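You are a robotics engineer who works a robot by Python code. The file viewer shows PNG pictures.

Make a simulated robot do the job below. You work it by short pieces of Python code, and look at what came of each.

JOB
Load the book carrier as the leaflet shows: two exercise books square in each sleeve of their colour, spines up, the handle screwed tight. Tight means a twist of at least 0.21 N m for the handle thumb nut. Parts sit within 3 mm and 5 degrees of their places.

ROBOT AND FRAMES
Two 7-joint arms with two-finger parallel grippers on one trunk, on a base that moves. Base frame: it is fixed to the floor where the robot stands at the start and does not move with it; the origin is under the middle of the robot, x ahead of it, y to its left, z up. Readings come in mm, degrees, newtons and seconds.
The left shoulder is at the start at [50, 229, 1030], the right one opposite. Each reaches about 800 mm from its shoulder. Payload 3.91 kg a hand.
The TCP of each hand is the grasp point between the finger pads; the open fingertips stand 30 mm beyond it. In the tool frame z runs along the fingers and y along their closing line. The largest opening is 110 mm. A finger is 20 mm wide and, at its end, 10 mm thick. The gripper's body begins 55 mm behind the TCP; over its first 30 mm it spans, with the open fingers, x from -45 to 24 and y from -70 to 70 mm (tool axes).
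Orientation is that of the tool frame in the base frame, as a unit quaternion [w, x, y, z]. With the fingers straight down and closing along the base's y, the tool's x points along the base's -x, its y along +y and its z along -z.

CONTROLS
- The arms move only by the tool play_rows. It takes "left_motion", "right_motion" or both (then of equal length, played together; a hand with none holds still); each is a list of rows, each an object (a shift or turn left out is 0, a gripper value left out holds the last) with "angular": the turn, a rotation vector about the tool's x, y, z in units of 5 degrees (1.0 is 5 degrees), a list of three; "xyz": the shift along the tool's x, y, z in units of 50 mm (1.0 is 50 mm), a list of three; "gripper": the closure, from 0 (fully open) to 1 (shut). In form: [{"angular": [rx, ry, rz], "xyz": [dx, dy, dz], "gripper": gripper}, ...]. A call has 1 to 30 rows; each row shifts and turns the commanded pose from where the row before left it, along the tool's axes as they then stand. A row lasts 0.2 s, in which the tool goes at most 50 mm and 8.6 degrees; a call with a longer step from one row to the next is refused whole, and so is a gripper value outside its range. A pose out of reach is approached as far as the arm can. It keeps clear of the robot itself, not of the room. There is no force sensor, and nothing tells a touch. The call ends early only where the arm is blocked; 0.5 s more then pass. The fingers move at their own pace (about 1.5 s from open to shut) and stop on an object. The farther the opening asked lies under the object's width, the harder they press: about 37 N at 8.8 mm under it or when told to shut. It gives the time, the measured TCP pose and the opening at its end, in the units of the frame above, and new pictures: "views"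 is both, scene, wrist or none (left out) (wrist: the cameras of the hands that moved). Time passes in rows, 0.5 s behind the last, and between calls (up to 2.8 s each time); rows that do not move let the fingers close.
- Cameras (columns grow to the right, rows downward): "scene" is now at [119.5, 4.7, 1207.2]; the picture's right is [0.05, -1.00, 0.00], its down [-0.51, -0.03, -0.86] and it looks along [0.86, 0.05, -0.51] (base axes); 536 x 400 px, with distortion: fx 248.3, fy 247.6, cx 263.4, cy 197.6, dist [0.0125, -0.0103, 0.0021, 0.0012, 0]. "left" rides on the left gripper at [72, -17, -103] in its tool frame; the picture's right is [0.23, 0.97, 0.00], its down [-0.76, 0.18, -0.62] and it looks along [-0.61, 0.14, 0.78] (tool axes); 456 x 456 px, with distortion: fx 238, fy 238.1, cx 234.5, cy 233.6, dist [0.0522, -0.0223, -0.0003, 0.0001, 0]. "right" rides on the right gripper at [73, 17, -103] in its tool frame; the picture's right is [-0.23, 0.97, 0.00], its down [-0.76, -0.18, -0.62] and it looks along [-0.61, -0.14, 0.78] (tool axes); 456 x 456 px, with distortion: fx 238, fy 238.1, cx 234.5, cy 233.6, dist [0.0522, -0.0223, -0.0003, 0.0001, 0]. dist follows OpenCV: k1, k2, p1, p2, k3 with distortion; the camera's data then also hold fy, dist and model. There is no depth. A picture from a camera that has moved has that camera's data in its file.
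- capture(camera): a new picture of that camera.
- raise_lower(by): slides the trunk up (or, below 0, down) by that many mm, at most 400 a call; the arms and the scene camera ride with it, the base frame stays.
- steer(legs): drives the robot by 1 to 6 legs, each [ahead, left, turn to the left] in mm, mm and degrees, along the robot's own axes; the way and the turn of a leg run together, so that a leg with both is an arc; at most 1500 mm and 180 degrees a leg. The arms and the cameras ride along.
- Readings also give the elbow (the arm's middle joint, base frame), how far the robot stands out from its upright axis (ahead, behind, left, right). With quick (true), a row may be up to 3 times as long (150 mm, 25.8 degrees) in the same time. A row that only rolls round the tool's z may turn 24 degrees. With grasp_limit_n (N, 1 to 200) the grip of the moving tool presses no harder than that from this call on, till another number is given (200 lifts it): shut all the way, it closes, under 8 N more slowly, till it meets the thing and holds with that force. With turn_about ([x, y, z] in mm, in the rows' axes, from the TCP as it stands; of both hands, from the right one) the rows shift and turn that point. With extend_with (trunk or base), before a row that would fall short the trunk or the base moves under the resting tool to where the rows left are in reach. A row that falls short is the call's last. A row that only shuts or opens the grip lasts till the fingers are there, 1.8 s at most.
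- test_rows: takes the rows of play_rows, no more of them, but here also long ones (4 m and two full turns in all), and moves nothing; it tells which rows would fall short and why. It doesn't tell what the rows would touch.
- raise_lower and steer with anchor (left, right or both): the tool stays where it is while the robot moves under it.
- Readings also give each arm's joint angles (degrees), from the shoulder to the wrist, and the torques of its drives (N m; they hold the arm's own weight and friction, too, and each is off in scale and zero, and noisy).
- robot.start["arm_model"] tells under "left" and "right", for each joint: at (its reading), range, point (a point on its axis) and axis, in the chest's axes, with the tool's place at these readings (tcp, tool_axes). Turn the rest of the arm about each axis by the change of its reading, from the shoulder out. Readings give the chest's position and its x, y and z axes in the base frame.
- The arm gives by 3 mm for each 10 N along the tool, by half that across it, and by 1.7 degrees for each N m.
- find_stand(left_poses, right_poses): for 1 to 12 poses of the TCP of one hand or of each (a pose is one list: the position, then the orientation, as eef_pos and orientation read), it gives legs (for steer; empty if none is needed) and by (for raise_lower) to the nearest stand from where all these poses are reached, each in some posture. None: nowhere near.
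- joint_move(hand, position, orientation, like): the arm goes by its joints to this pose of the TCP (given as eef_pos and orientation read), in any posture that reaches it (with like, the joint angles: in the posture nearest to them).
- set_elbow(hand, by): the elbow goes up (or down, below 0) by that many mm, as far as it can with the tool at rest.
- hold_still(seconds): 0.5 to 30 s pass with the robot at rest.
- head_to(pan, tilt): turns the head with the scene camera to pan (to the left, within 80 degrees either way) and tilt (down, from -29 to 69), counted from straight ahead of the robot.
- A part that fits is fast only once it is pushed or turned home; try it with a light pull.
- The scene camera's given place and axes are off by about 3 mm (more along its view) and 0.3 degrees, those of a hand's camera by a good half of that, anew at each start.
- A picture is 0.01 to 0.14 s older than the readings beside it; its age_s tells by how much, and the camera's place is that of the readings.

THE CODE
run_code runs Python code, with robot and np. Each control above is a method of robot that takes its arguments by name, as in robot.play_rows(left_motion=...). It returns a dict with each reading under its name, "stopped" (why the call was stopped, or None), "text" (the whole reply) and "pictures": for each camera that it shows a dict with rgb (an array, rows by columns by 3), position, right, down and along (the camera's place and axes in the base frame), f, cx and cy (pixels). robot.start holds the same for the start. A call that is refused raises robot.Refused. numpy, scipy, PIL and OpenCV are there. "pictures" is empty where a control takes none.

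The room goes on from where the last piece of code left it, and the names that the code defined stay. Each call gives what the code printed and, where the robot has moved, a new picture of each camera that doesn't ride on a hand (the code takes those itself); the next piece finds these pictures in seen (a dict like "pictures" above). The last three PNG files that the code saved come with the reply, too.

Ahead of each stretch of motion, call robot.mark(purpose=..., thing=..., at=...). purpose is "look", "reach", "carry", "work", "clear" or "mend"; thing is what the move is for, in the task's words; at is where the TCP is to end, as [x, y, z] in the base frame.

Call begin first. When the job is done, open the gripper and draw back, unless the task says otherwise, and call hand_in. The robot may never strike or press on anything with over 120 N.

Request:
begin()

```text
The code runs in /workdir/runs/start0.
time: 0.0
left_eef_pos: [458.9, 182.9, 1038.2]
left_orientation: [0.0, 0.0, 1.0, 0.0]
left_grip_width: 110.1
left_joint angles: [103.6, 37.2, -72.5, 90.7, 102.3, -115.2, 57.9]
left_joint torques: [11.46, -1.49, 6.59, -2.05, -0.04, -0.01, -0.12]
left_elbow: [301.0, 402.7, 1097.5]
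right_eef_pos: [244.3, -410.0, 983.9]
right_orientation: [0.001, 0.0, 1.0, -0.002]
right_grip_width: 110.0
right_joint angles: [47.7, 117.1, -27.4, 128.5, -61.4, 96.2, -157.0]
right_joint torques: [1.62, 6.97, 4.82, -2.42, 0.07, 0.0, 0.04]
right_elbow: [-36.6, -507.2, 1134.4]
trunk travel left (down, up): [-250.0, 253.0]
robot x, y, heading: [-0.1, 1.5, -0.2]
stands out: [507.0, 295.0, 471.0, 580.0]
chest position: [0.0, 0.1, 1029.8]
chest axes: [[1.0, 0.0, 0.0], [0.0, 1.0, 0.0], [0.0, 0.0, 1.0]]
head pan, tilt: [3.0, 30.5]
at 0 s; pictures: scene
```

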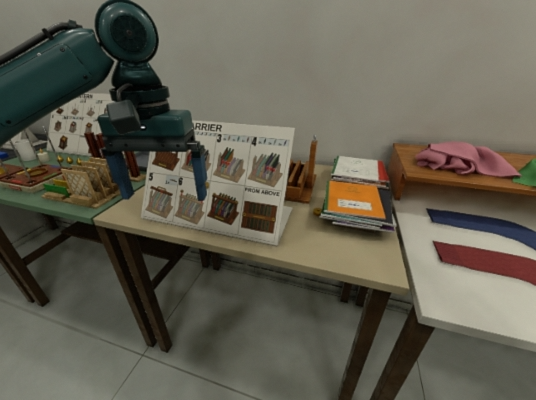

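```python
from PIL import Image
import cv2, json
print(robot.start.keys())
print(robot.start['arm_model'])
def save(p,name,scale=2,crop=None):
    im=Image.fromarray(p['rgb'])
    if crop: im=im.crop(crop)
    im=im.resize((int(im.width*scale),int(im.height*scale)),Image.LANCZOS)
    im.save(name)
r=robot.capture(camera='scene'); ps=r['pictures']['scene']
print({k:v for k,v in ps.items() if k!='rgb'})
save(ps,'s.png',3)
r=robot.capture(camera='left'); pl=r['pictures']['left']; save(pl,'l.png',2)
r=robot.capture(camera='right'); pr=r['pictures']['right']; save(pr,'r.png',2)
print(r['text'])
```

```text
dict_keys(['stopped', 'text', 'time', 'left_eef_pos', 'left_orientation', 'left_grip_width', 'left_joint angles', 'left_joint torques', 'left_elbow', 'right_eef_pos', 'right_orientation', 'right_grip_width', 'right_joint angles', 'right_joint torques', 'right_elbow', 'trunk travel left (down, up)', 'robot x, y, heading', 'stands out', 'chest position', 'chest axes', 'head pan, tilt', 'pictures', 'arm_model'])
{'left': {'at': [103.62, 37.22, -72.55, 90.65, 102.31, -115.17, 57.92], 'range': [[-66.0, 170.0], [-23.0, 147.0], [-147.0, 147.0], [2.0, 144.0], [-164.0, 164.0], [-115.0, 115.0], [-172.0, 172.0]], 'point': [[50.0, 164.6, 0.0], [50.0, 229.0, 0.0], [122.0, 285.3, 17.4], [299.7, 401.3, 66.7], [361.5, 339.6, 111.3], [459.7, 183.3, 198.1], [459.7, 183.3, 143.1]], 'axis': [[0.0, -1.0, 0.0], [-0.2355, 0.0, 0.9719], [-0.7739, -0.6048, -0.1875], [0.401, -0.2389, -0.8844], [-0.4813, 0.7665, -0.4252], [-0.847, -0.5315, 0.0006], [0.0005, 0.0002, 1.0]], 'slides': [False, False, False, False, False, False, False], 'tcp': [459.6, 183.2, 8.1], 'tool_axes': [[-1.0, -0.0005, 0.0005], [-0.0005, 1.0, -0.0002], [-0.0005, -0.0002, -1.0]]}, 'right': {'at': [47.72, 117.14, -27.44, 128.52, -61.42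, 96.16, -156.99], 'range': [[-66.0, 170.0], [-23.0, 147.0], [-147.0, 147.0], [2.0, 144.0], [-164.0, 164.0], [-115.0, 115.0], [-172.0, 172.0]], 'point': [[50.0, -164.6, 0.0], [50.0, -229.0, 0.0], [18.6, -311.8, 28.5], [-36.6, -509.1, 102.7], [57.1, -488.2, 122.5], [243.7, -408.7, 144.3], [243.7, -408.8, 89.3]], 'axis': [[0.0, -1.0, 0.0], [-0.6727, 0.0, -0.7399], [-0.3375, -0.8899, 0.3069], [-0.2743, 0.4048, 0.8723], [0.9147, 0.3897, 0.1068], [-0.3917, 0.9201, -0.0018], [0.0003, -0.0018, -1.0]], 'slides': [False, False, False, False, False, False, False], 'tcp': [243.8, -409.1, -45.7], 'tool_axes': [[-1.0, -0.0009, -0.0003], [-0.0009, 1.0, -0.0018], [0.0003, -0.0018, -1.0]]}}
{'position': array([ 119.5,    4.7, 1207.2]), 'right': array([ 0.0525, -0.9986,  0.    ]), 'down': array([-0.5066, -0.0266, -0.8618]), 'along': array([ 0.8606,  0.0452, -0.5073]), 'f': 248.3, 'cx': 263.4, 'cy': 197.6, 'fy': 247.6, 'dist': array([ 0.0125, -0.0103,  0.0021,  0.0012,  0.    ]), 'model': 'radial', 'age_s': 0.033}
taken
at 0 s; pictures: s.png, l.png, r.png
```

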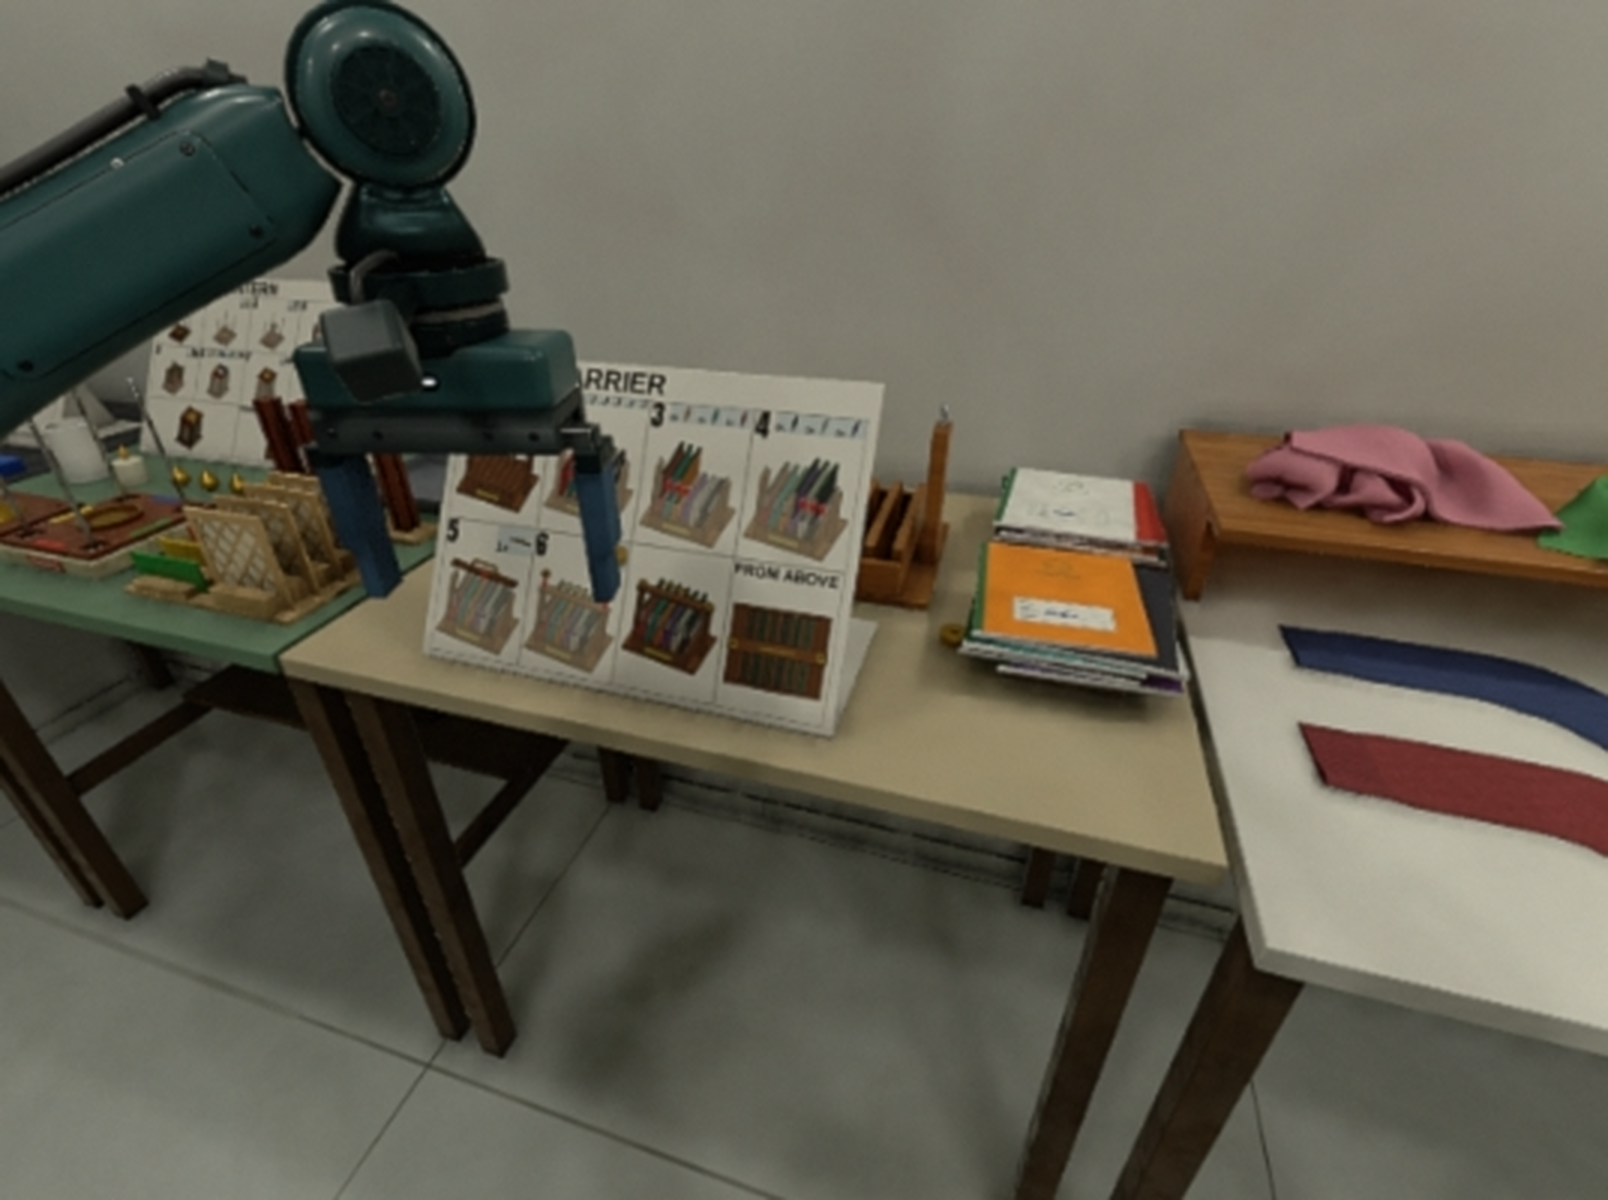

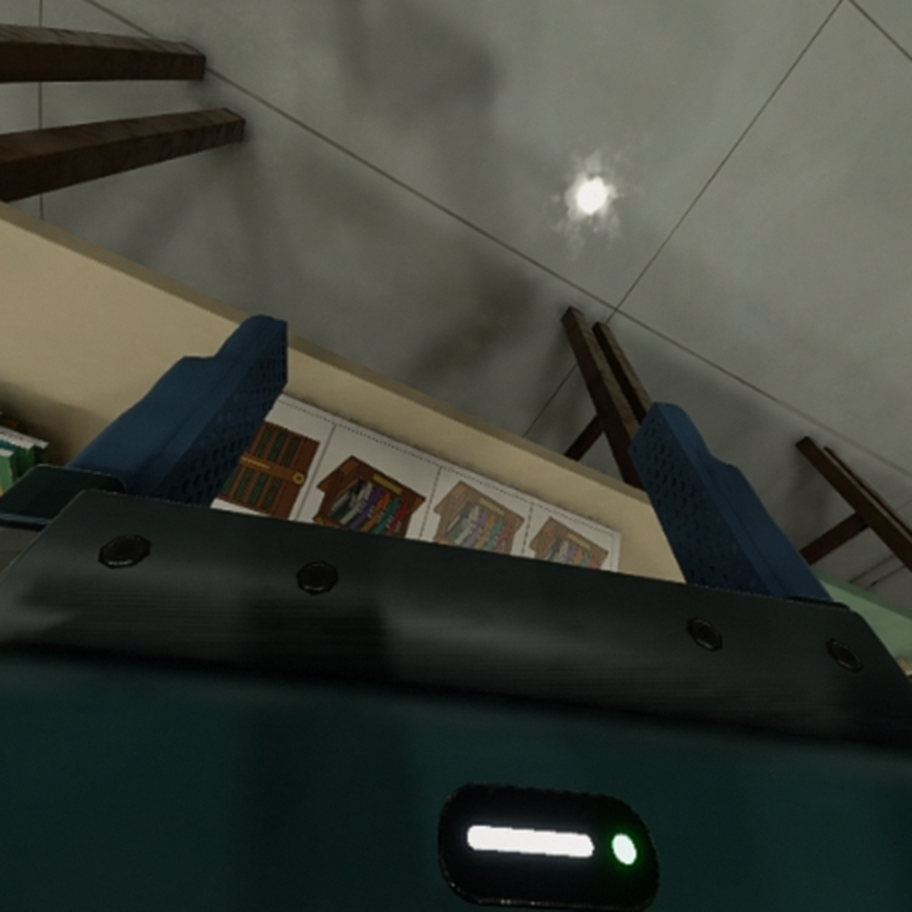

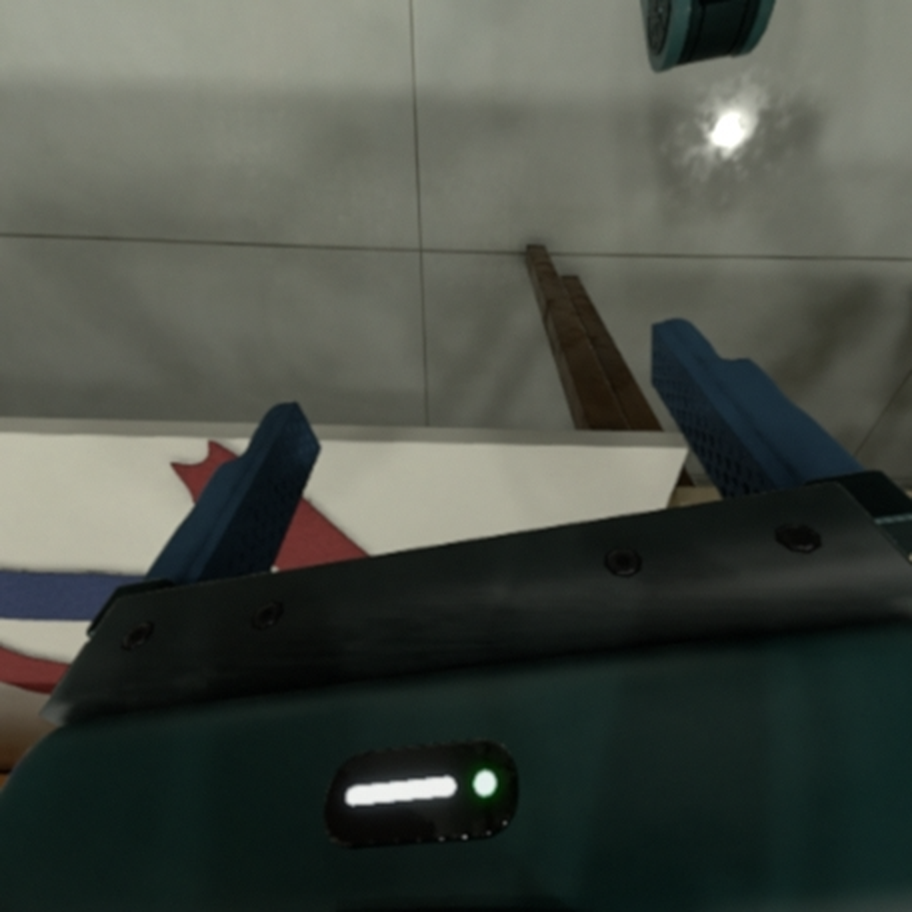

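```python
from scipy.spatial.transform import Rotation as Rot
def Kd(p):
    K=np.array([[p['f'],0,p['cx']],[0,p.get('fy',p['f']),p['cy']],[0,0,1.]]); return K,np.array(p['dist'],float)
def Rc(p):
    R=np.array([p['right'],p['down'],p['along']],float).T
    u,s,vt=np.linalg.svd(R); return u@vt
def ray(p,u,v):
    K,d=Kd(p); xy=cv2.undistortPoints(np.array([[[u,v]]],float),K,d)[0,0]
    w=Rc(p)@np.array([xy[0],xy[1],1.]); return np.array(p['position'],float),w/np.linalg.norm(w)
def onz(p,u,v,z):
    o,w=ray(p,u,v); return o+w*(z-o[2])/w[2]
def onplane(p,u,v,P,n):
    o,w=ray(p,u,v); return o+w*((np.array(P)-o)@n)/(w@n)
def proj(p,X):
    K,d=Kd(p); X=np.atleast_2d(np.array(X,float)); Xc=(X-p['position'])@Rc(p)
    uv,_=cv2.projectPoints(Xc,np.zeros(3),np.zeros(3),K,d); return uv[:,0]
def tri(obs):
    A=np.zeros((3,3));b=np.zeros(3);L=[]
    for p,u,v in obs:
        o,w=ray(p,u,v); M=np.eye(3)-np.outer(w,w); A+=M;b+=M@o;L.append((o,M))
    X=np.linalg.solve(A,b); return X,[round(float(np.linalg.norm(M@(X-o))),1) for o,M in L]
np.set_printoptions(precision=1,suppress=True)
def s3(u,v,s=3): return ((u+.5)/s-.5,(v+.5)/s-.5)
print('leg foot',onz(ps,*s3(500,1055),0), onz(ps,*s3(455,1040),0))
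for z in (700,750,800,850):
    print(z,[onz(ps,*s3(*q),z) for q in [(280,657),(1225,866),(425,655),(833,735),(878,622),(930,607),(990,497),(1265,950)]])
print(tri([(ps,*s3(1265,950)),(pr,*s3(688,447,2))]))
print(tri([(ps,*s3(833,735)),(pl,*s3(283,393,2))]))
print(tri([(ps,*s3(425,655)),(pl,*s3(621,530,2))]))
save(ps,'s.png',6,(130,105,410,255))
```

```text
leg foot [733.1 490.3   0. ] [751.7 570.2   0. ]
700 [array([804. , 641.2, 700. ]), array([ 556.7, -330.3,  700. ]), array([816.1, 473.1, 700. ]), array([699.7,  -7.2, 700. ]), array([915.6, -63. , 700. ]), array([ 955.6, -132.3,  700. ]), array([1327.4, -274.5,  700. ]), array([ 481. , -325.9,  700. ])]
750 [array([736.5, 578.4, 750. ]), array([ 513.6, -297.2,  750. ]), array([747.4, 426.9, 750. ]), array([642.5,  -6. , 750. ]), array([837.1, -56.3, 750. ]), array([ 873.2, -118.8,  750. ]), array([1208.4, -247. ,  750. ]), array([ 445.4, -293.3,  750. ])]
800 [array([669. , 515.7, 800. ]), array([ 470.5, -264.2,  800. ]), array([678.7, 380.7, 800. ]), array([585.3,  -4.9, 800. ]), array([758.6, -49.6, 800. ]), array([ 790.8, -105.3,  800. ]), array([1089.3, -219.5,  800. ]), array([ 409.7, -260.7,  800. ])]
850 [array([601.5, 452.9, 850. ]), array([ 427.4, -231.2,  850. ]), array([610.1, 334.5, 850. ]), array([528.1,  -3.7, 850. ]), array([680.1, -43. , 850. ]), array([708.4, -91.8, 850. ]), array([ 970.2, -191.9,  850. ]), array([ 374.1, -228.1,  850. ])]
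(array([ 426.2, -274.3,  780.9]), [2.3, 2.3])
(array([706.4,   7.9, 676.1]), [20.6, 20.6])
(array([728.1, 417.7, 763.5]), [3.2, 3.2])
at 0 s; pictures: s.png
```

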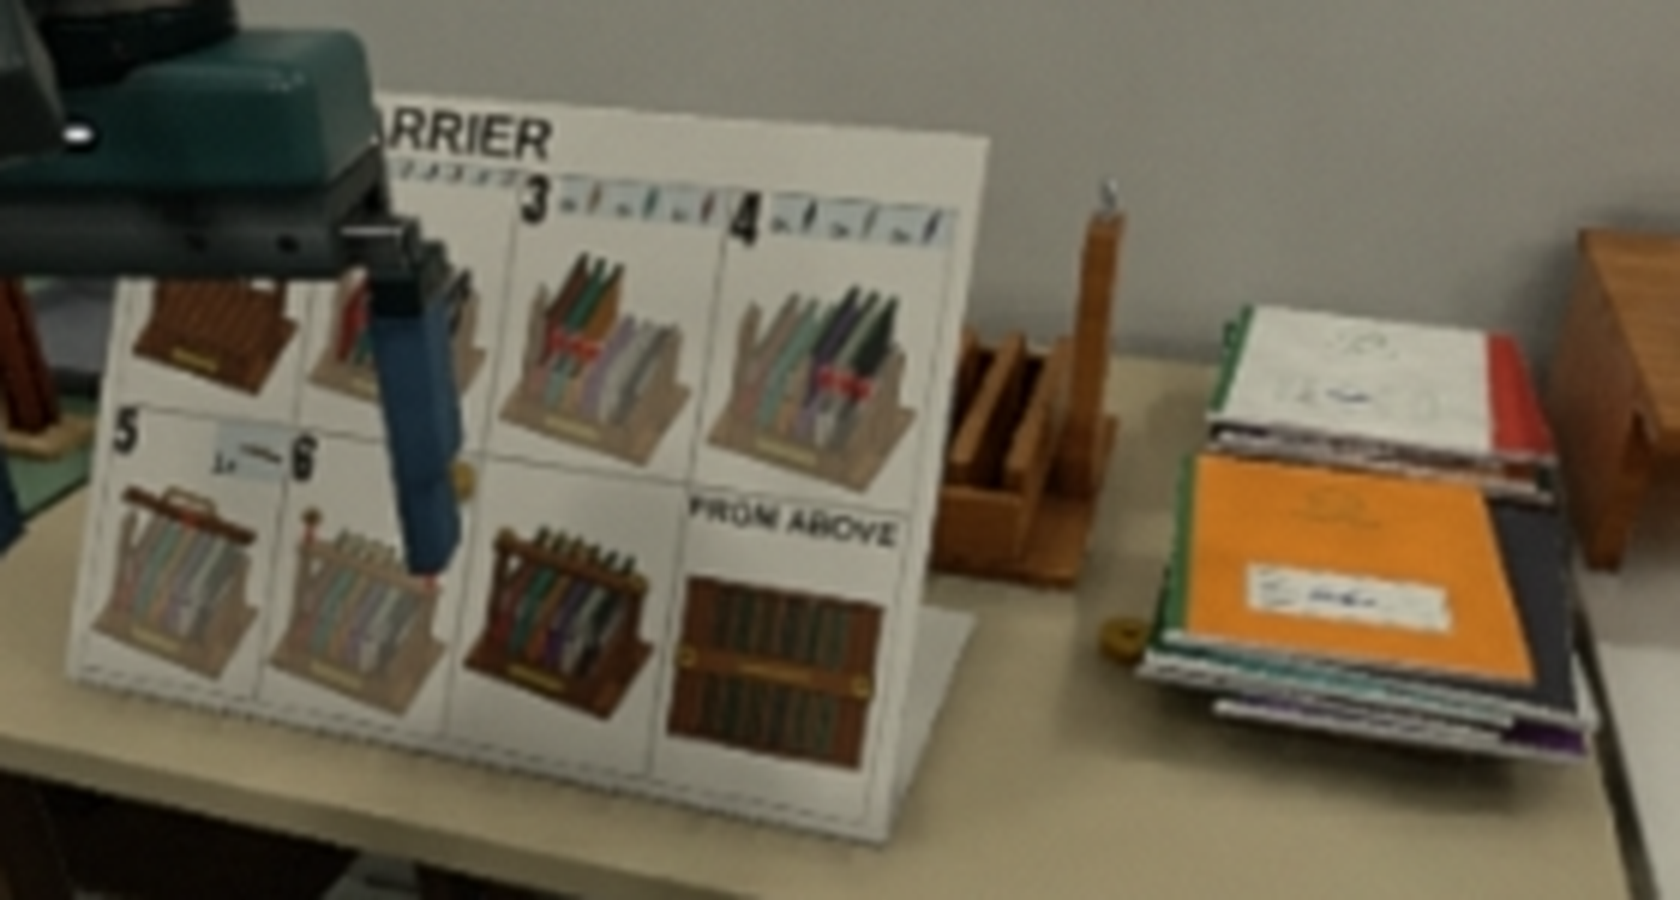

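```python
robot.mark(purpose='look',thing='book carrier behind the leaflet',at=[459,183,1283])
r=robot.raise_lower(by=245); print(r['text'])
ps2=robot.capture(camera='scene')['pictures']['scene']
save(ps2,'s.png',3)
```

```text
time: 3.8
left_eef_pos: [459.7, 183.0, 1281.8]
left_orientation: [0.0, -0.001, 1.0, 0.0]
left_grip_width: 110.1
left_joint angles: [103.4, 37.3, -72.5, 90.9, 102.2, -115.0, 58.0]
left_joint torques: [11.7, -2.5, 6.72, -1.82, 0.03, -0.04, -0.17]
left_elbow: [299.6, 400.7, 1341.4]
right_eef_pos: [244.9, -410.0, 1228.7]
right_orientation: [0.001, 0.0, 1.0, -0.002]
right_grip_width: 110.0
right_joint angles: [48.1, 117.0, -28.1, 128.7, -61.8, 96.0, -157.0]
right_joint torques: [1.19, 6.5, 5.1, -2.6, 0.13, 0.07, 0.03]
right_elbow: [-40.4, -507.9, 1379.1]
trunk travel left (down, up): [-495.0, 8.0]
robot x, y, heading: [-0.1, 1.5, -0.2]
stands out: [507.0, 295.0, 472.0, 580.0]
chest position: [0.4, 1.3, 1275.2]
chest axes: [[1.0, 0.0, -0.0001], [0.0, 1.0, 0.0], [0.0001, 0.0, 1.0]]
head pan, tilt: [3.0, 30.5]
at 4 s; pictures: scene, s.png
```

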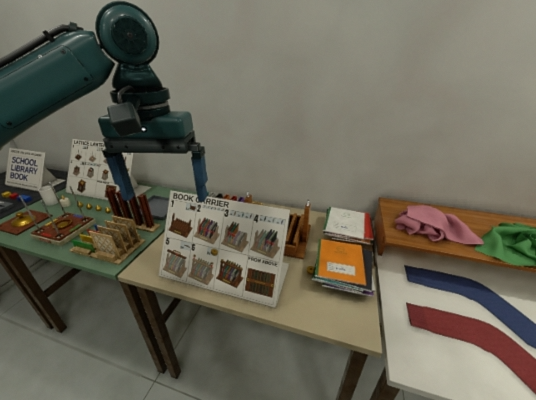

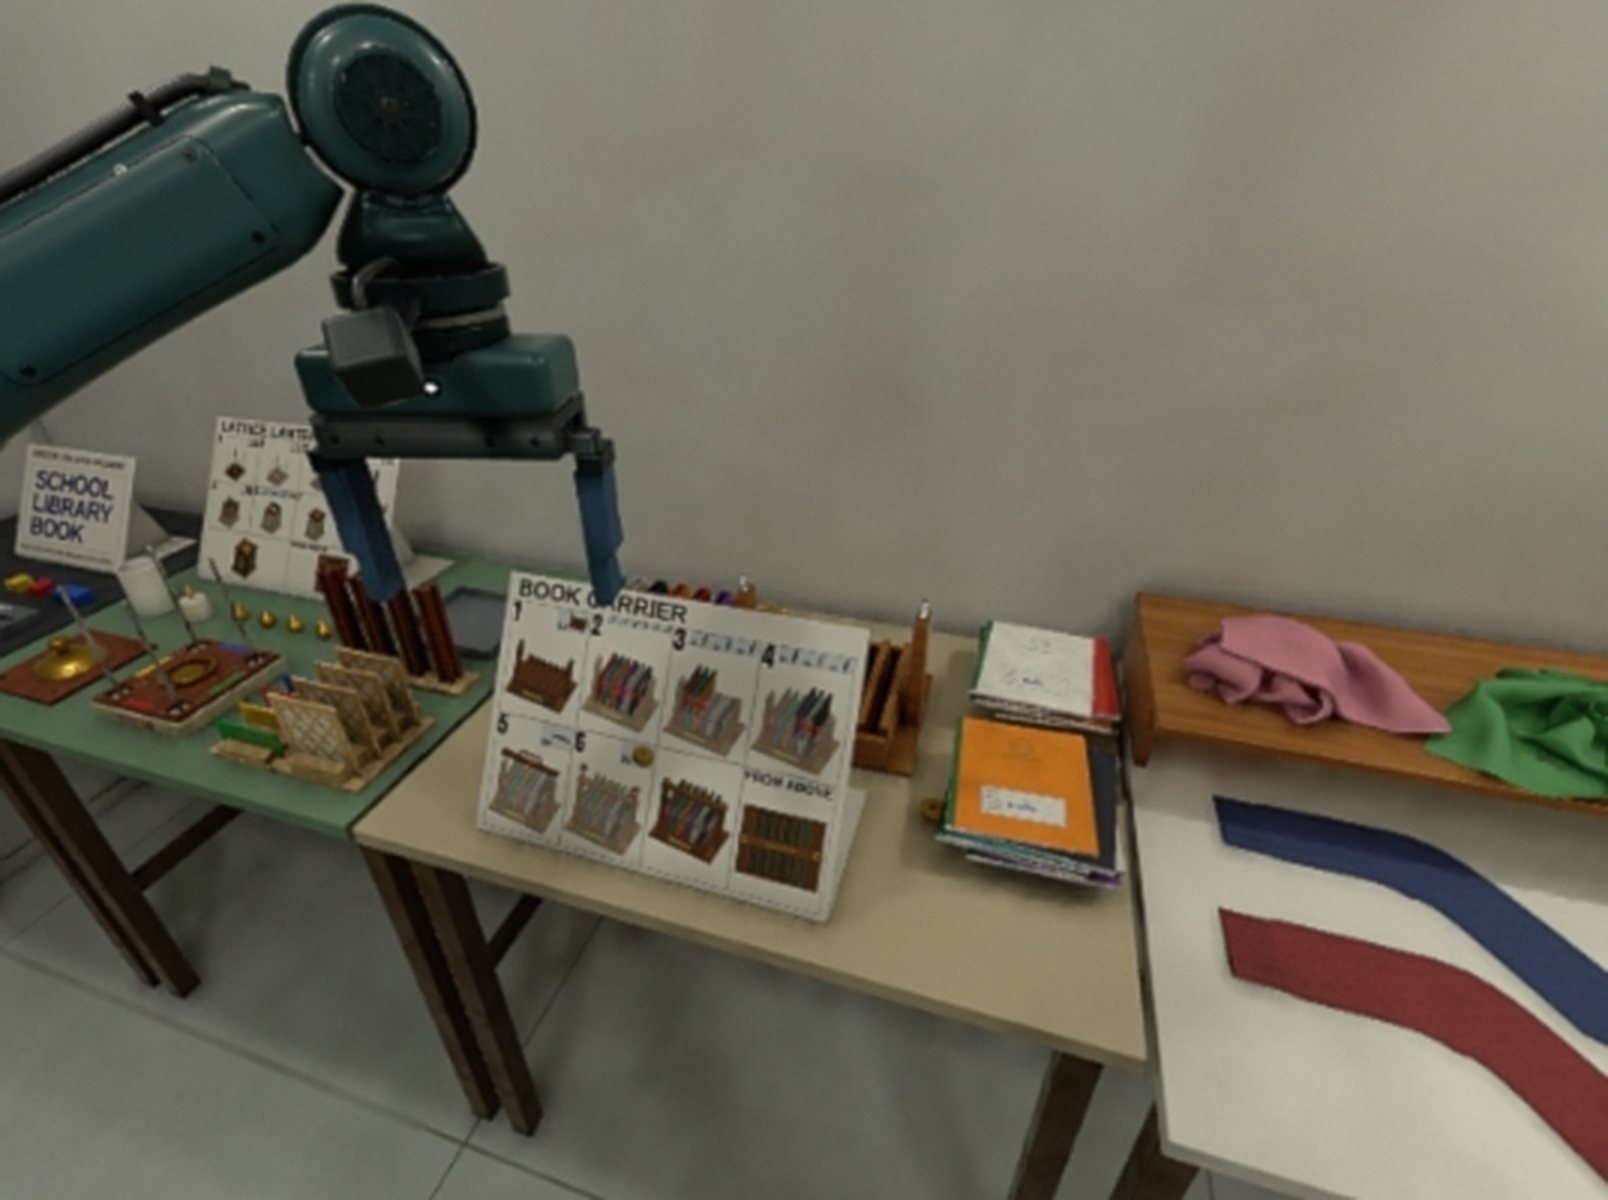

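```python
for n,a,b in [('tab FL',(280,657),(356,828)),('tab FR',(1225,866),(1144,1056)),('leaf BL',(425,655),(478,827)),('leaf BR',(833,735),(826,920)),('leaf TR',(884,383),(869,629)),('leaf foot',(878,622),(865,791)),('post top',(945,408),(925,602)),('carrier FR',(930,607),(910,776)),('nut',(950,634),(931,808)),('orange FR',(1158,655),(1100,854)),('orange BL',(988,543),(963,718)),('white BL',(1015,468),(993,621)),('white FR',(1138,540),(1094,716)),('white table',(1265,950),(1168,1142))]:
    print(n,*tri([(ps,*s3(*a)),(ps2,*s3(*b))]))
save(ps2,'s.png',7,(150,180,390,315))
pl2=robot.capture(camera='left')['pictures']['left']; save(pl2,'l.png',2)
```

```text
tab FL [704.2 546.1 774.8] [1.7, 1.7]
tab FR [ 497.4 -285.1  768.6] [0.2, 0.2]
leaf BL [713.3 403.3 775. ] [0.5, 0.5]
leaf BR [608.2  -5.1 780. ] [0.2, 0.2]
leaf TR [ 748.6  -40.  1043.8] [0.2, 0.2]
leaf foot [787.7 -51.3 781.5] [0.8, 0.8]
post top [ 924.8 -119.9  971.9] [0.4, 0.4]
carrier FR [ 807.7 -107.1  789.8] [0.9, 0.9]
nut [ 759.  -125.   787.6] [1.8, 1.8]
orange FR [ 656.3 -279.8  840.1] [0.8, 0.8]
orange BL [ 859.5 -172.   842.3] [0.6, 0.6]
white BL [1091.5 -249.5  842. ] [1.9, 1.9]
white FR [ 869.3 -335.   845.3] [1.1, 1.1]
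white table [ 429.4 -279.3  771.9] [0.4, 0.4]
at 4 s; pictures: s.png, l.png
```

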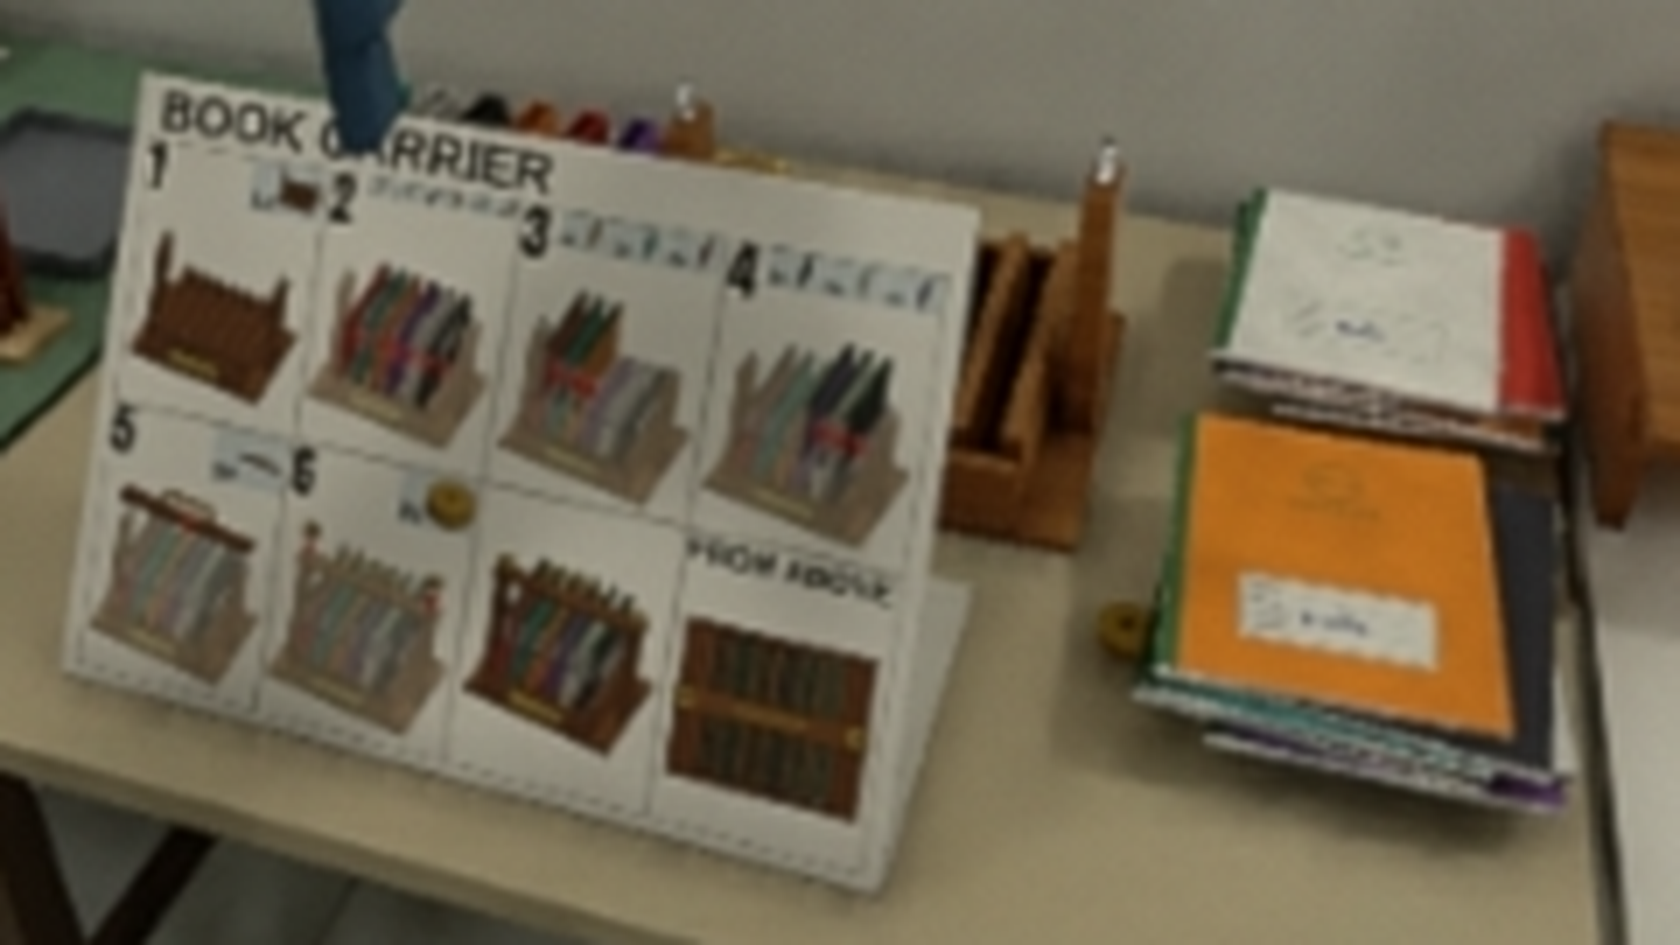

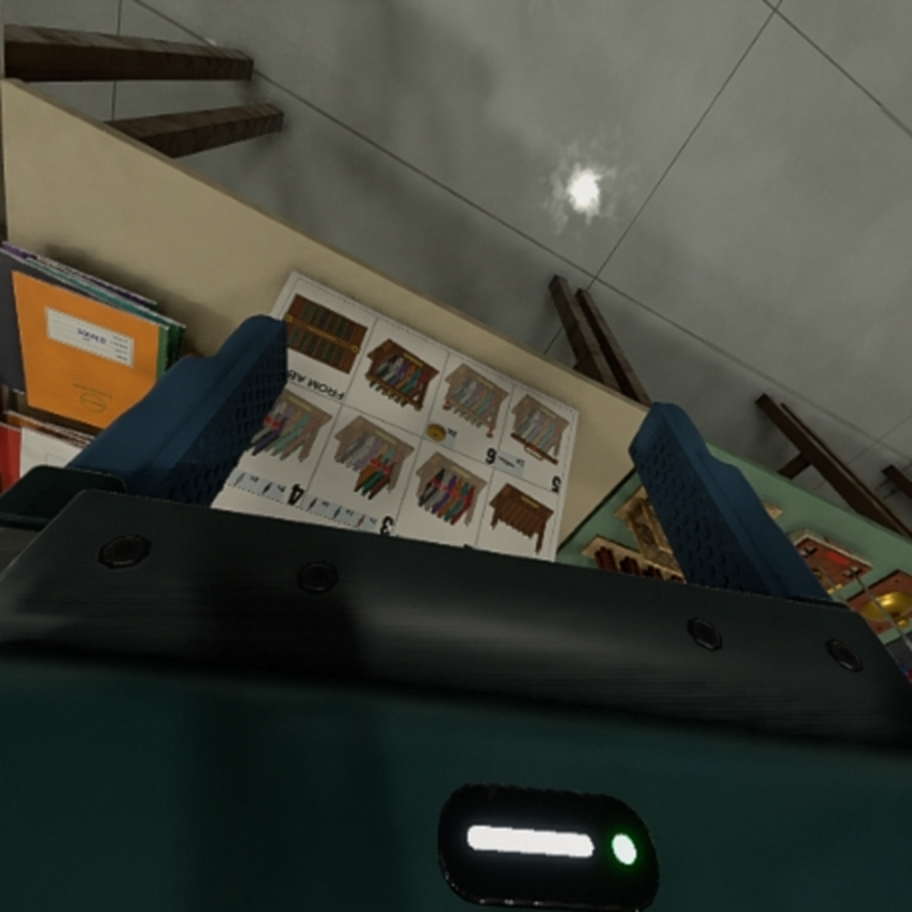

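```python
from scipy.spatial.transform import Slerp
TH=np.radians(-14.0)
RT=np.array([[np.cos(TH),-np.sin(TH),0],[np.sin(TH),np.cos(TH),0],[0,0,1]])
def B(u,v=None,z=None):
    q=np.array([u,v,z],float) if v is not None else np.array(u,float)
    return q@RT.T
def T(p): return np.array(p,float)@RT
def q2R(q): return Rot.from_quat([q[1],q[2],q[3],q[0]]).as_matrix()
def R2q(R):
    x,y,z,w=Rot.from_matrix(R).as_quat(); return [float(w),float(x),float(y),float(z)]
def Rx(a): return Rot.from_euler('x',a,degrees=True).as_matrix()
def Ry(a): return Rot.from_euler('y',a,degrees=True).as_matrix()
def Rz(a): return Rot.from_euler('z',a,degrees=True).as_matrix()
DOWN=np.diag([-1.,1,-1])
def ori(pitch=0,yaw=0,roll=0):
    # table frame; pitch tilts fingers forward, yaw about the vertical, roll about the fingers
    return Rz(yaw)@Ry(-pitch)@DOWN@Rz(roll)
S={'r':r}
def upd(r):
    S['r']=r; return r
def pose(h):
    r=S['r']; return T(r[h+'_eef_pos']), RT.T@q2R(r[h+'_orientation'])
def rows_from(P0,R0,pts):
    rows=[];P,R=np.array(P0,float),R0
    for Pn,Rn,g in pts:
        d={'xyz':[float(x) for x in R.T@(Pn-P)/50],'angular':[float(x) for x in np.degrees(Rot.from_matrix(R.T@Rn).as_rotvec())/5]}
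        if g is not None: d['gripper']=float(np.clip(g,0,1))
        rows.append(d);P,R=Pn,Rn
    return rows
def gw(w): return float(np.clip(1-w/110.,0,1))
def seg(P0,R0,P1,R1,g=None,v=44,w=7.6,n=None,ease=True):
    P0=np.array(P0,float);P1=np.array(P1,float)
    rv=Rot.from_matrix(R0.T@R1).as_rotvec(); a=np.degrees(np.linalg.norm(rv))
    m=max(np.linalg.norm(P1-P0)/v,a/w)
    if n is None: n=max(1,int(np.ceil(m+(1 if ease and m>1.5 else 0))))
    wt=np.ones(n)
    if ease and n>2 and n-1>=m: wt[0]=wt[-1]=.5
    s=np.cumsum(wt)/wt.sum()
    return [(P0+(P1-P0)*t,R0@Rot.from_rotvec(rv*t).as_matrix(),g) for t in s]
def show(r,hs=('left','right')):
    print('t',r['time'],'stopped',r['stopped'])
    for h in hs:
        P,R=T(r[h+'_eef_pos']),RT.T@q2R(r[h+'_orientation'])
        print(h,P,'x',np.round(R[:,0],3).tolist(),'y',np.round(R[:,1],3).tolist(),'z',np.round(R[:,2],3).tolist(),'w',r[h+'_grip_width'],'q',r[h+'_joint angles'],'elb',T(r[h+'_elbow']))
def test(h,pts):
    rows=rows_from(*pose(h),pts); return robot.test_rows(**{h+'_motion':rows})['text']
def play(h,pts,views='none',start=None,**kw):
    rows=rows_from(*(start or pose(h)),pts)
    for i in range(0,len(rows),30):
        r=upd(robot.play_rows(**{h+'_motion':rows[i:i+30]},views=views if i+30>=len(rows) else 'none',**kw))
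        if r['stopped']: print(r['text']); break
    show(r,(h,)); return r
def mark(p,t,P): robot.mark(purpose=p,thing=t,at=[float(x) for x in B(P)])
def cap(c):
    p=robot.capture(camera=c)['pictures'][c]; return toT(p)
def toT(p):
    p=dict(p)
    for k in ('position','right','down','along'): p[k]=T(p[k])
    return p
def saveu(p,name,scale=2,crop=None):
    im=Image.fromarray(p['rgb'])
    if crop: im=im.crop(crop)
    im.resize((int(im.width*scale),int(im.height*scale)),Image.LANCZOS).rotate(180).save(name)
print('wheel',T(onz(pr,355,30,30)),onz(pr,355,30,30),onz(pr,330,30,30),onz(pr,380,5,100))
print(pose('left'),pose('right'))
pts=seg(*pose('left'),[570,345,1030],ori(42))
print(test('left',pts))
```

```text
wheel [236.3  59.8  30. ] [243.7   0.8  30. ] [224.5 -79.6  30. ] [196.9  42.1 100. ]
(array([ 401.8,  288.8, 1281.8]), array([[-1. , -0.2,  0. ],
       [-0.2,  1. ,  0. ],
       [ 0. ,  0. , -1. ]])) (array([ 336.8, -338.6, 1228.7]), array([[-1. , -0.2,  0. ],
       [-0.2,  1. , -0. ],
       [-0. , -0. , -1. ]]))
every row is in reach
at 4 s; pictures: scene
```

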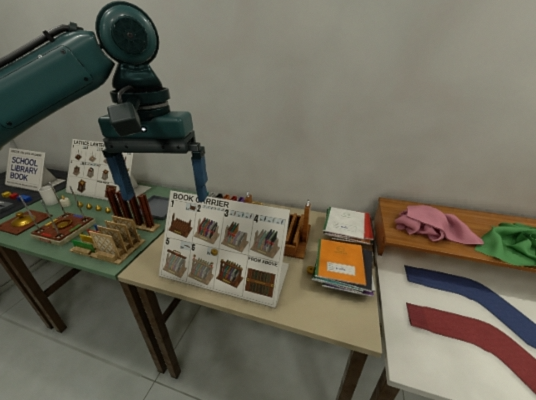

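```python
CAM={}
for h,p,rr in (('left',pl,robot.start),('right',pr,robot.start)):
    R=q2R(rr[h+'_orientation']);P=np.array(rr[h+'_eef_pos'])
    CAM[h]=(R.T@(p['position']-P),R.T@Rc(p),p)
    print(h,CAM[h][0],np.round(CAM[h][1],3).tolist())
def vcam(h,P,R):
    c,Rr,p=CAM[h]; q=dict(p); q['position']=np.array(P)+R@c; M=R@Rr
    q['right'],q['down'],q['along']=M[:,0],M[:,1],M[:,2]; return q
leaf=np.array([[591,142,780],[591,563,780],[735,563,1044],[735,142,1044]])
for P,o in [([570,345,1030],ori(42)),([600,345,1020],ori(42,0,-10)),([610,345,1010],ori(45,0,-10)),([620,350,1000],ori(48,0,-10)),([620,350,1000],ori(48,0,10))]:
    print(P,proj(vcam('left',P,o),leaf).round().tolist())
```

```text
left [  72.7  -16.4 -103. ] [[0.227, -0.762, -0.606], [0.974, 0.178, 0.141], [0.0, -0.622, 0.783]]
right [  72.5   18.8 -103.7] [[-0.225, -0.762, -0.608], [0.974, -0.177, -0.139], [-0.002, -0.623, 0.782]]
[570, 345, 1030] [[31.0, -118.0], [501.0, 9.0], [374.0, 288.0], [17.0, 230.0]]
[600, 345, 1020] [[203.0, 156.0], [527.0, 50.0], [357.0, 313.0], [-50.0, 197.0]]
[610, 345, 1010] [[586.0, 1090.0], [558.0, 43.0], [362.0, 317.0], [-60.0, 199.0]]
[620, 350, 1000] [[2710.0, 6008.0], [582.0, 38.0], [364.0, 322.0], [-79.0, 199.0]]
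[620, 350, 1000] [[336.0, 353.0], [374.0, 96.0], [439.0, 287.0], [8.0, 272.0]]
at 4 s; pictures: none, as the robot has not moved
```

```python
from scipy.optimize import minimize
leafp=np.array([[598,150,792],[598,555,792],[715,555,1008],[715,150,1008]])
tgt=np.array([[15,15],[445,30],[440,245],[15,190]])
def f(x):
    return ((proj(vcam('left',x[:3],ori(*x[3:])),leafp)-tgt)**2).sum()
res=minimize(f,[560,345,1050,25,0,0],method='Powell'); print(res.x,proj(vcam('left',res.x[:3],ori(*res.x[3:])),leafp))
for P,o in [([570,345,1030],ori(25)),([560,345,1000],ori(30,0,10)),([570,345,970],ori(38,0,10)),([550,345,960],ori(40,0,10))]:
    print(P,proj(vcam('left',P,o),leafp).round().tolist())
```

```text
[ 628.9  374.2 1061.6   16.3  -15.2   -3.7] [[ 49.8  -4.1]
 [429.9  13.5]
 [434.7 250.3]
 [  4.6 216.9]]
[570, 345, 1030] [[52.0, -19.0], [422.0, 92.0], [380.0, 295.0], [9.0, 236.0]]
[560, 345, 1000] [[32.0, 29.0], [447.0, 58.0], [413.0, 293.0], [46.0, 280.0]]
[570, 345, 970] [[-9.0, 2.0], [491.0, 38.0], [419.0, 301.0], [38.0, 288.0]]
[550, 345, 960] [[2.0, 28.0], [478.0, 60.0], [405.0, 304.0], [52.0, 292.0]]
at 4 s; pictures: none, as the robot has not moved
```

```python
P,o=[600,355,1025],ori(22,-6,4)
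print(proj(vcam('left',P,o),leafp))
mark('look','leaflet',P)
r=play('left',seg(*pose('left'),P,o))
pL=cap('left'); saveu(pL,'l.png',3.6,(0,0,456,310))
ps3=cap('scene')
```

```text
[[ 39.    4.4]
 [449.9  37.2]
 [435.5 286.1]
 [ 15.9 255.8]]
t 6.0 stopped None
left [ 600.   353.8 1027.4] x [-0.913, 0.168, -0.372] y [0.17, 0.985, 0.027] z [0.371, -0.038, -0.928] w 110.1 q [80.1, 26.9, -84.8, 56.7, 78.1, -64.2, 6.7] elb [ 233.6  420.3 1228.7]
at 6 s; pictures: scene, l.png
```

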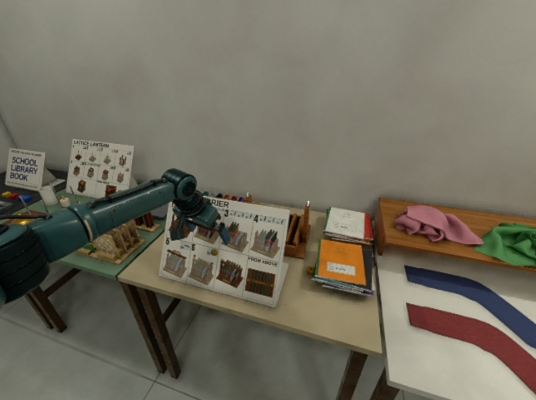

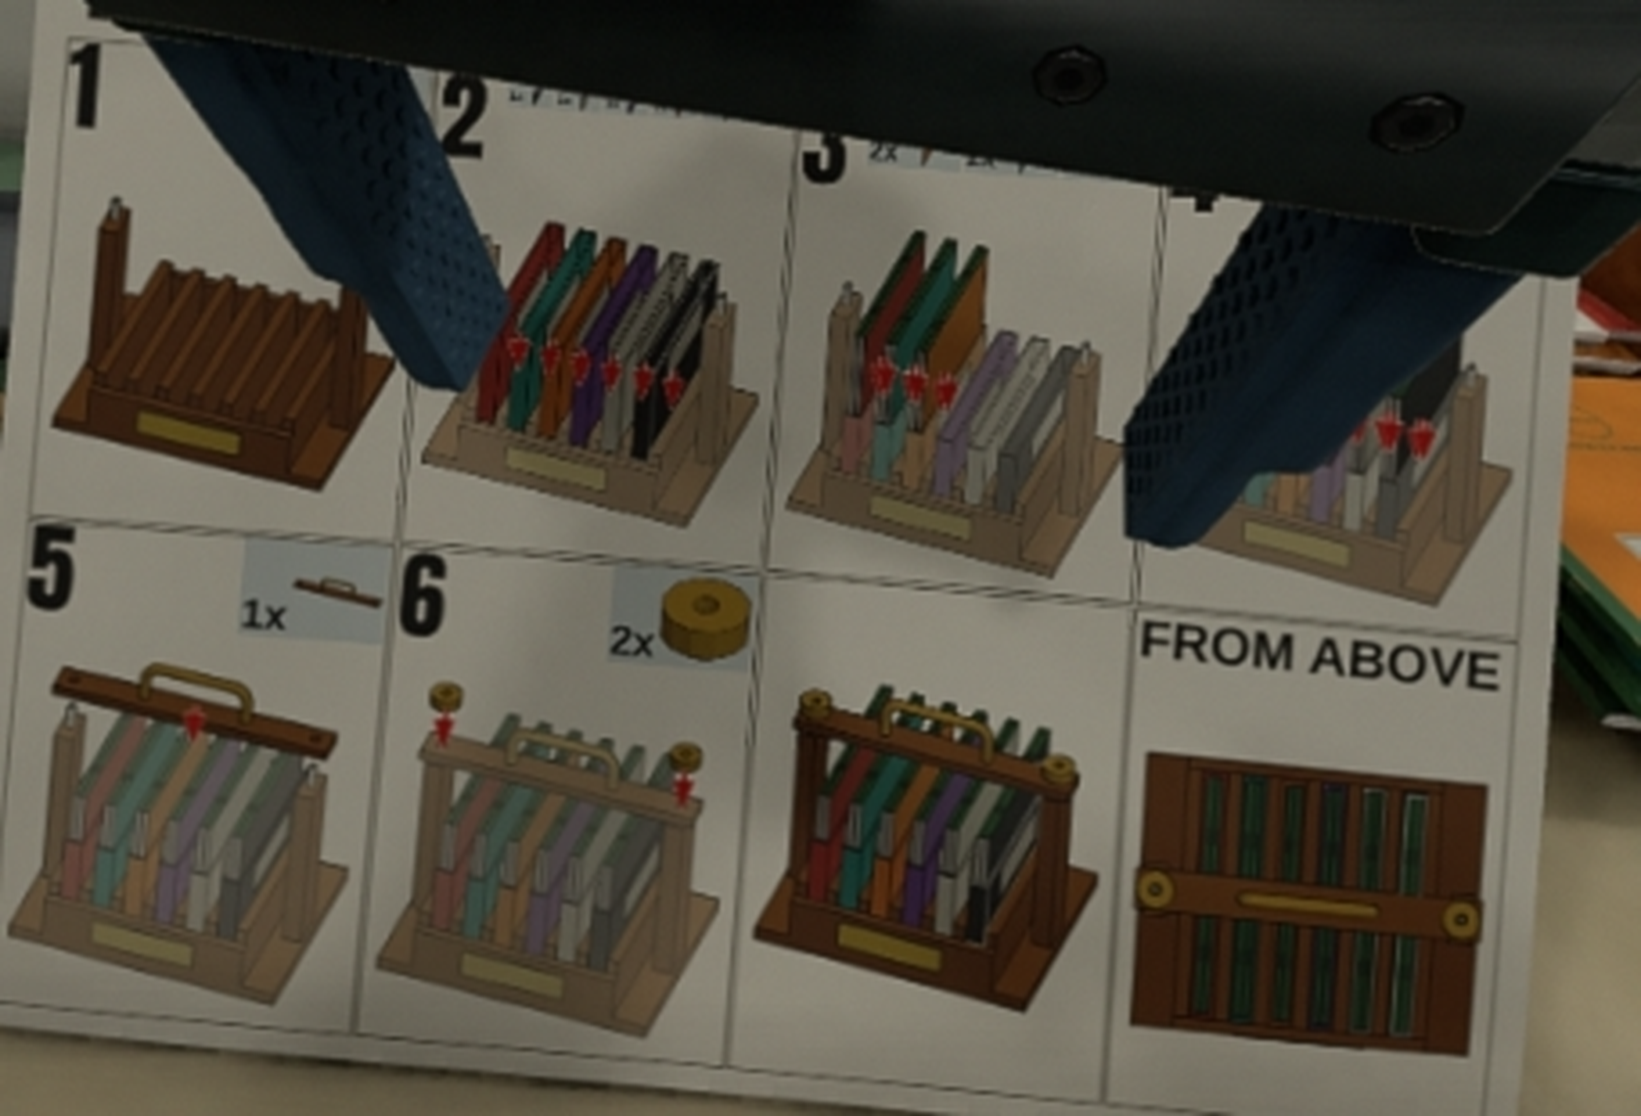

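```python
def zoomu(p,name,box,scale,gamma=0.7,up=True):
    a=p['rgb'][::-1,::-1] if up else p['rgb']
    a=(255*np.clip(a/ max(1,np.percentile(a[box[1]:box[3],box[0]:box[2]],99.5)),0,1)**gamma).astype(np.uint8)
    im=Image.fromarray(a).crop(box); im.resize((int(im.width*scale),int(im.height*scale)),Image.BICUBIC).save(name)
zoomu(pL,'a.png',(110,190,320,310),8)
zoomu(pL,'b.png',(200,320,430,450),7)
zoomu(pL,'c.png',(0,310,210,440),8)
```

```text
at 6 s; pictures: a.png, b.png, c.png
```

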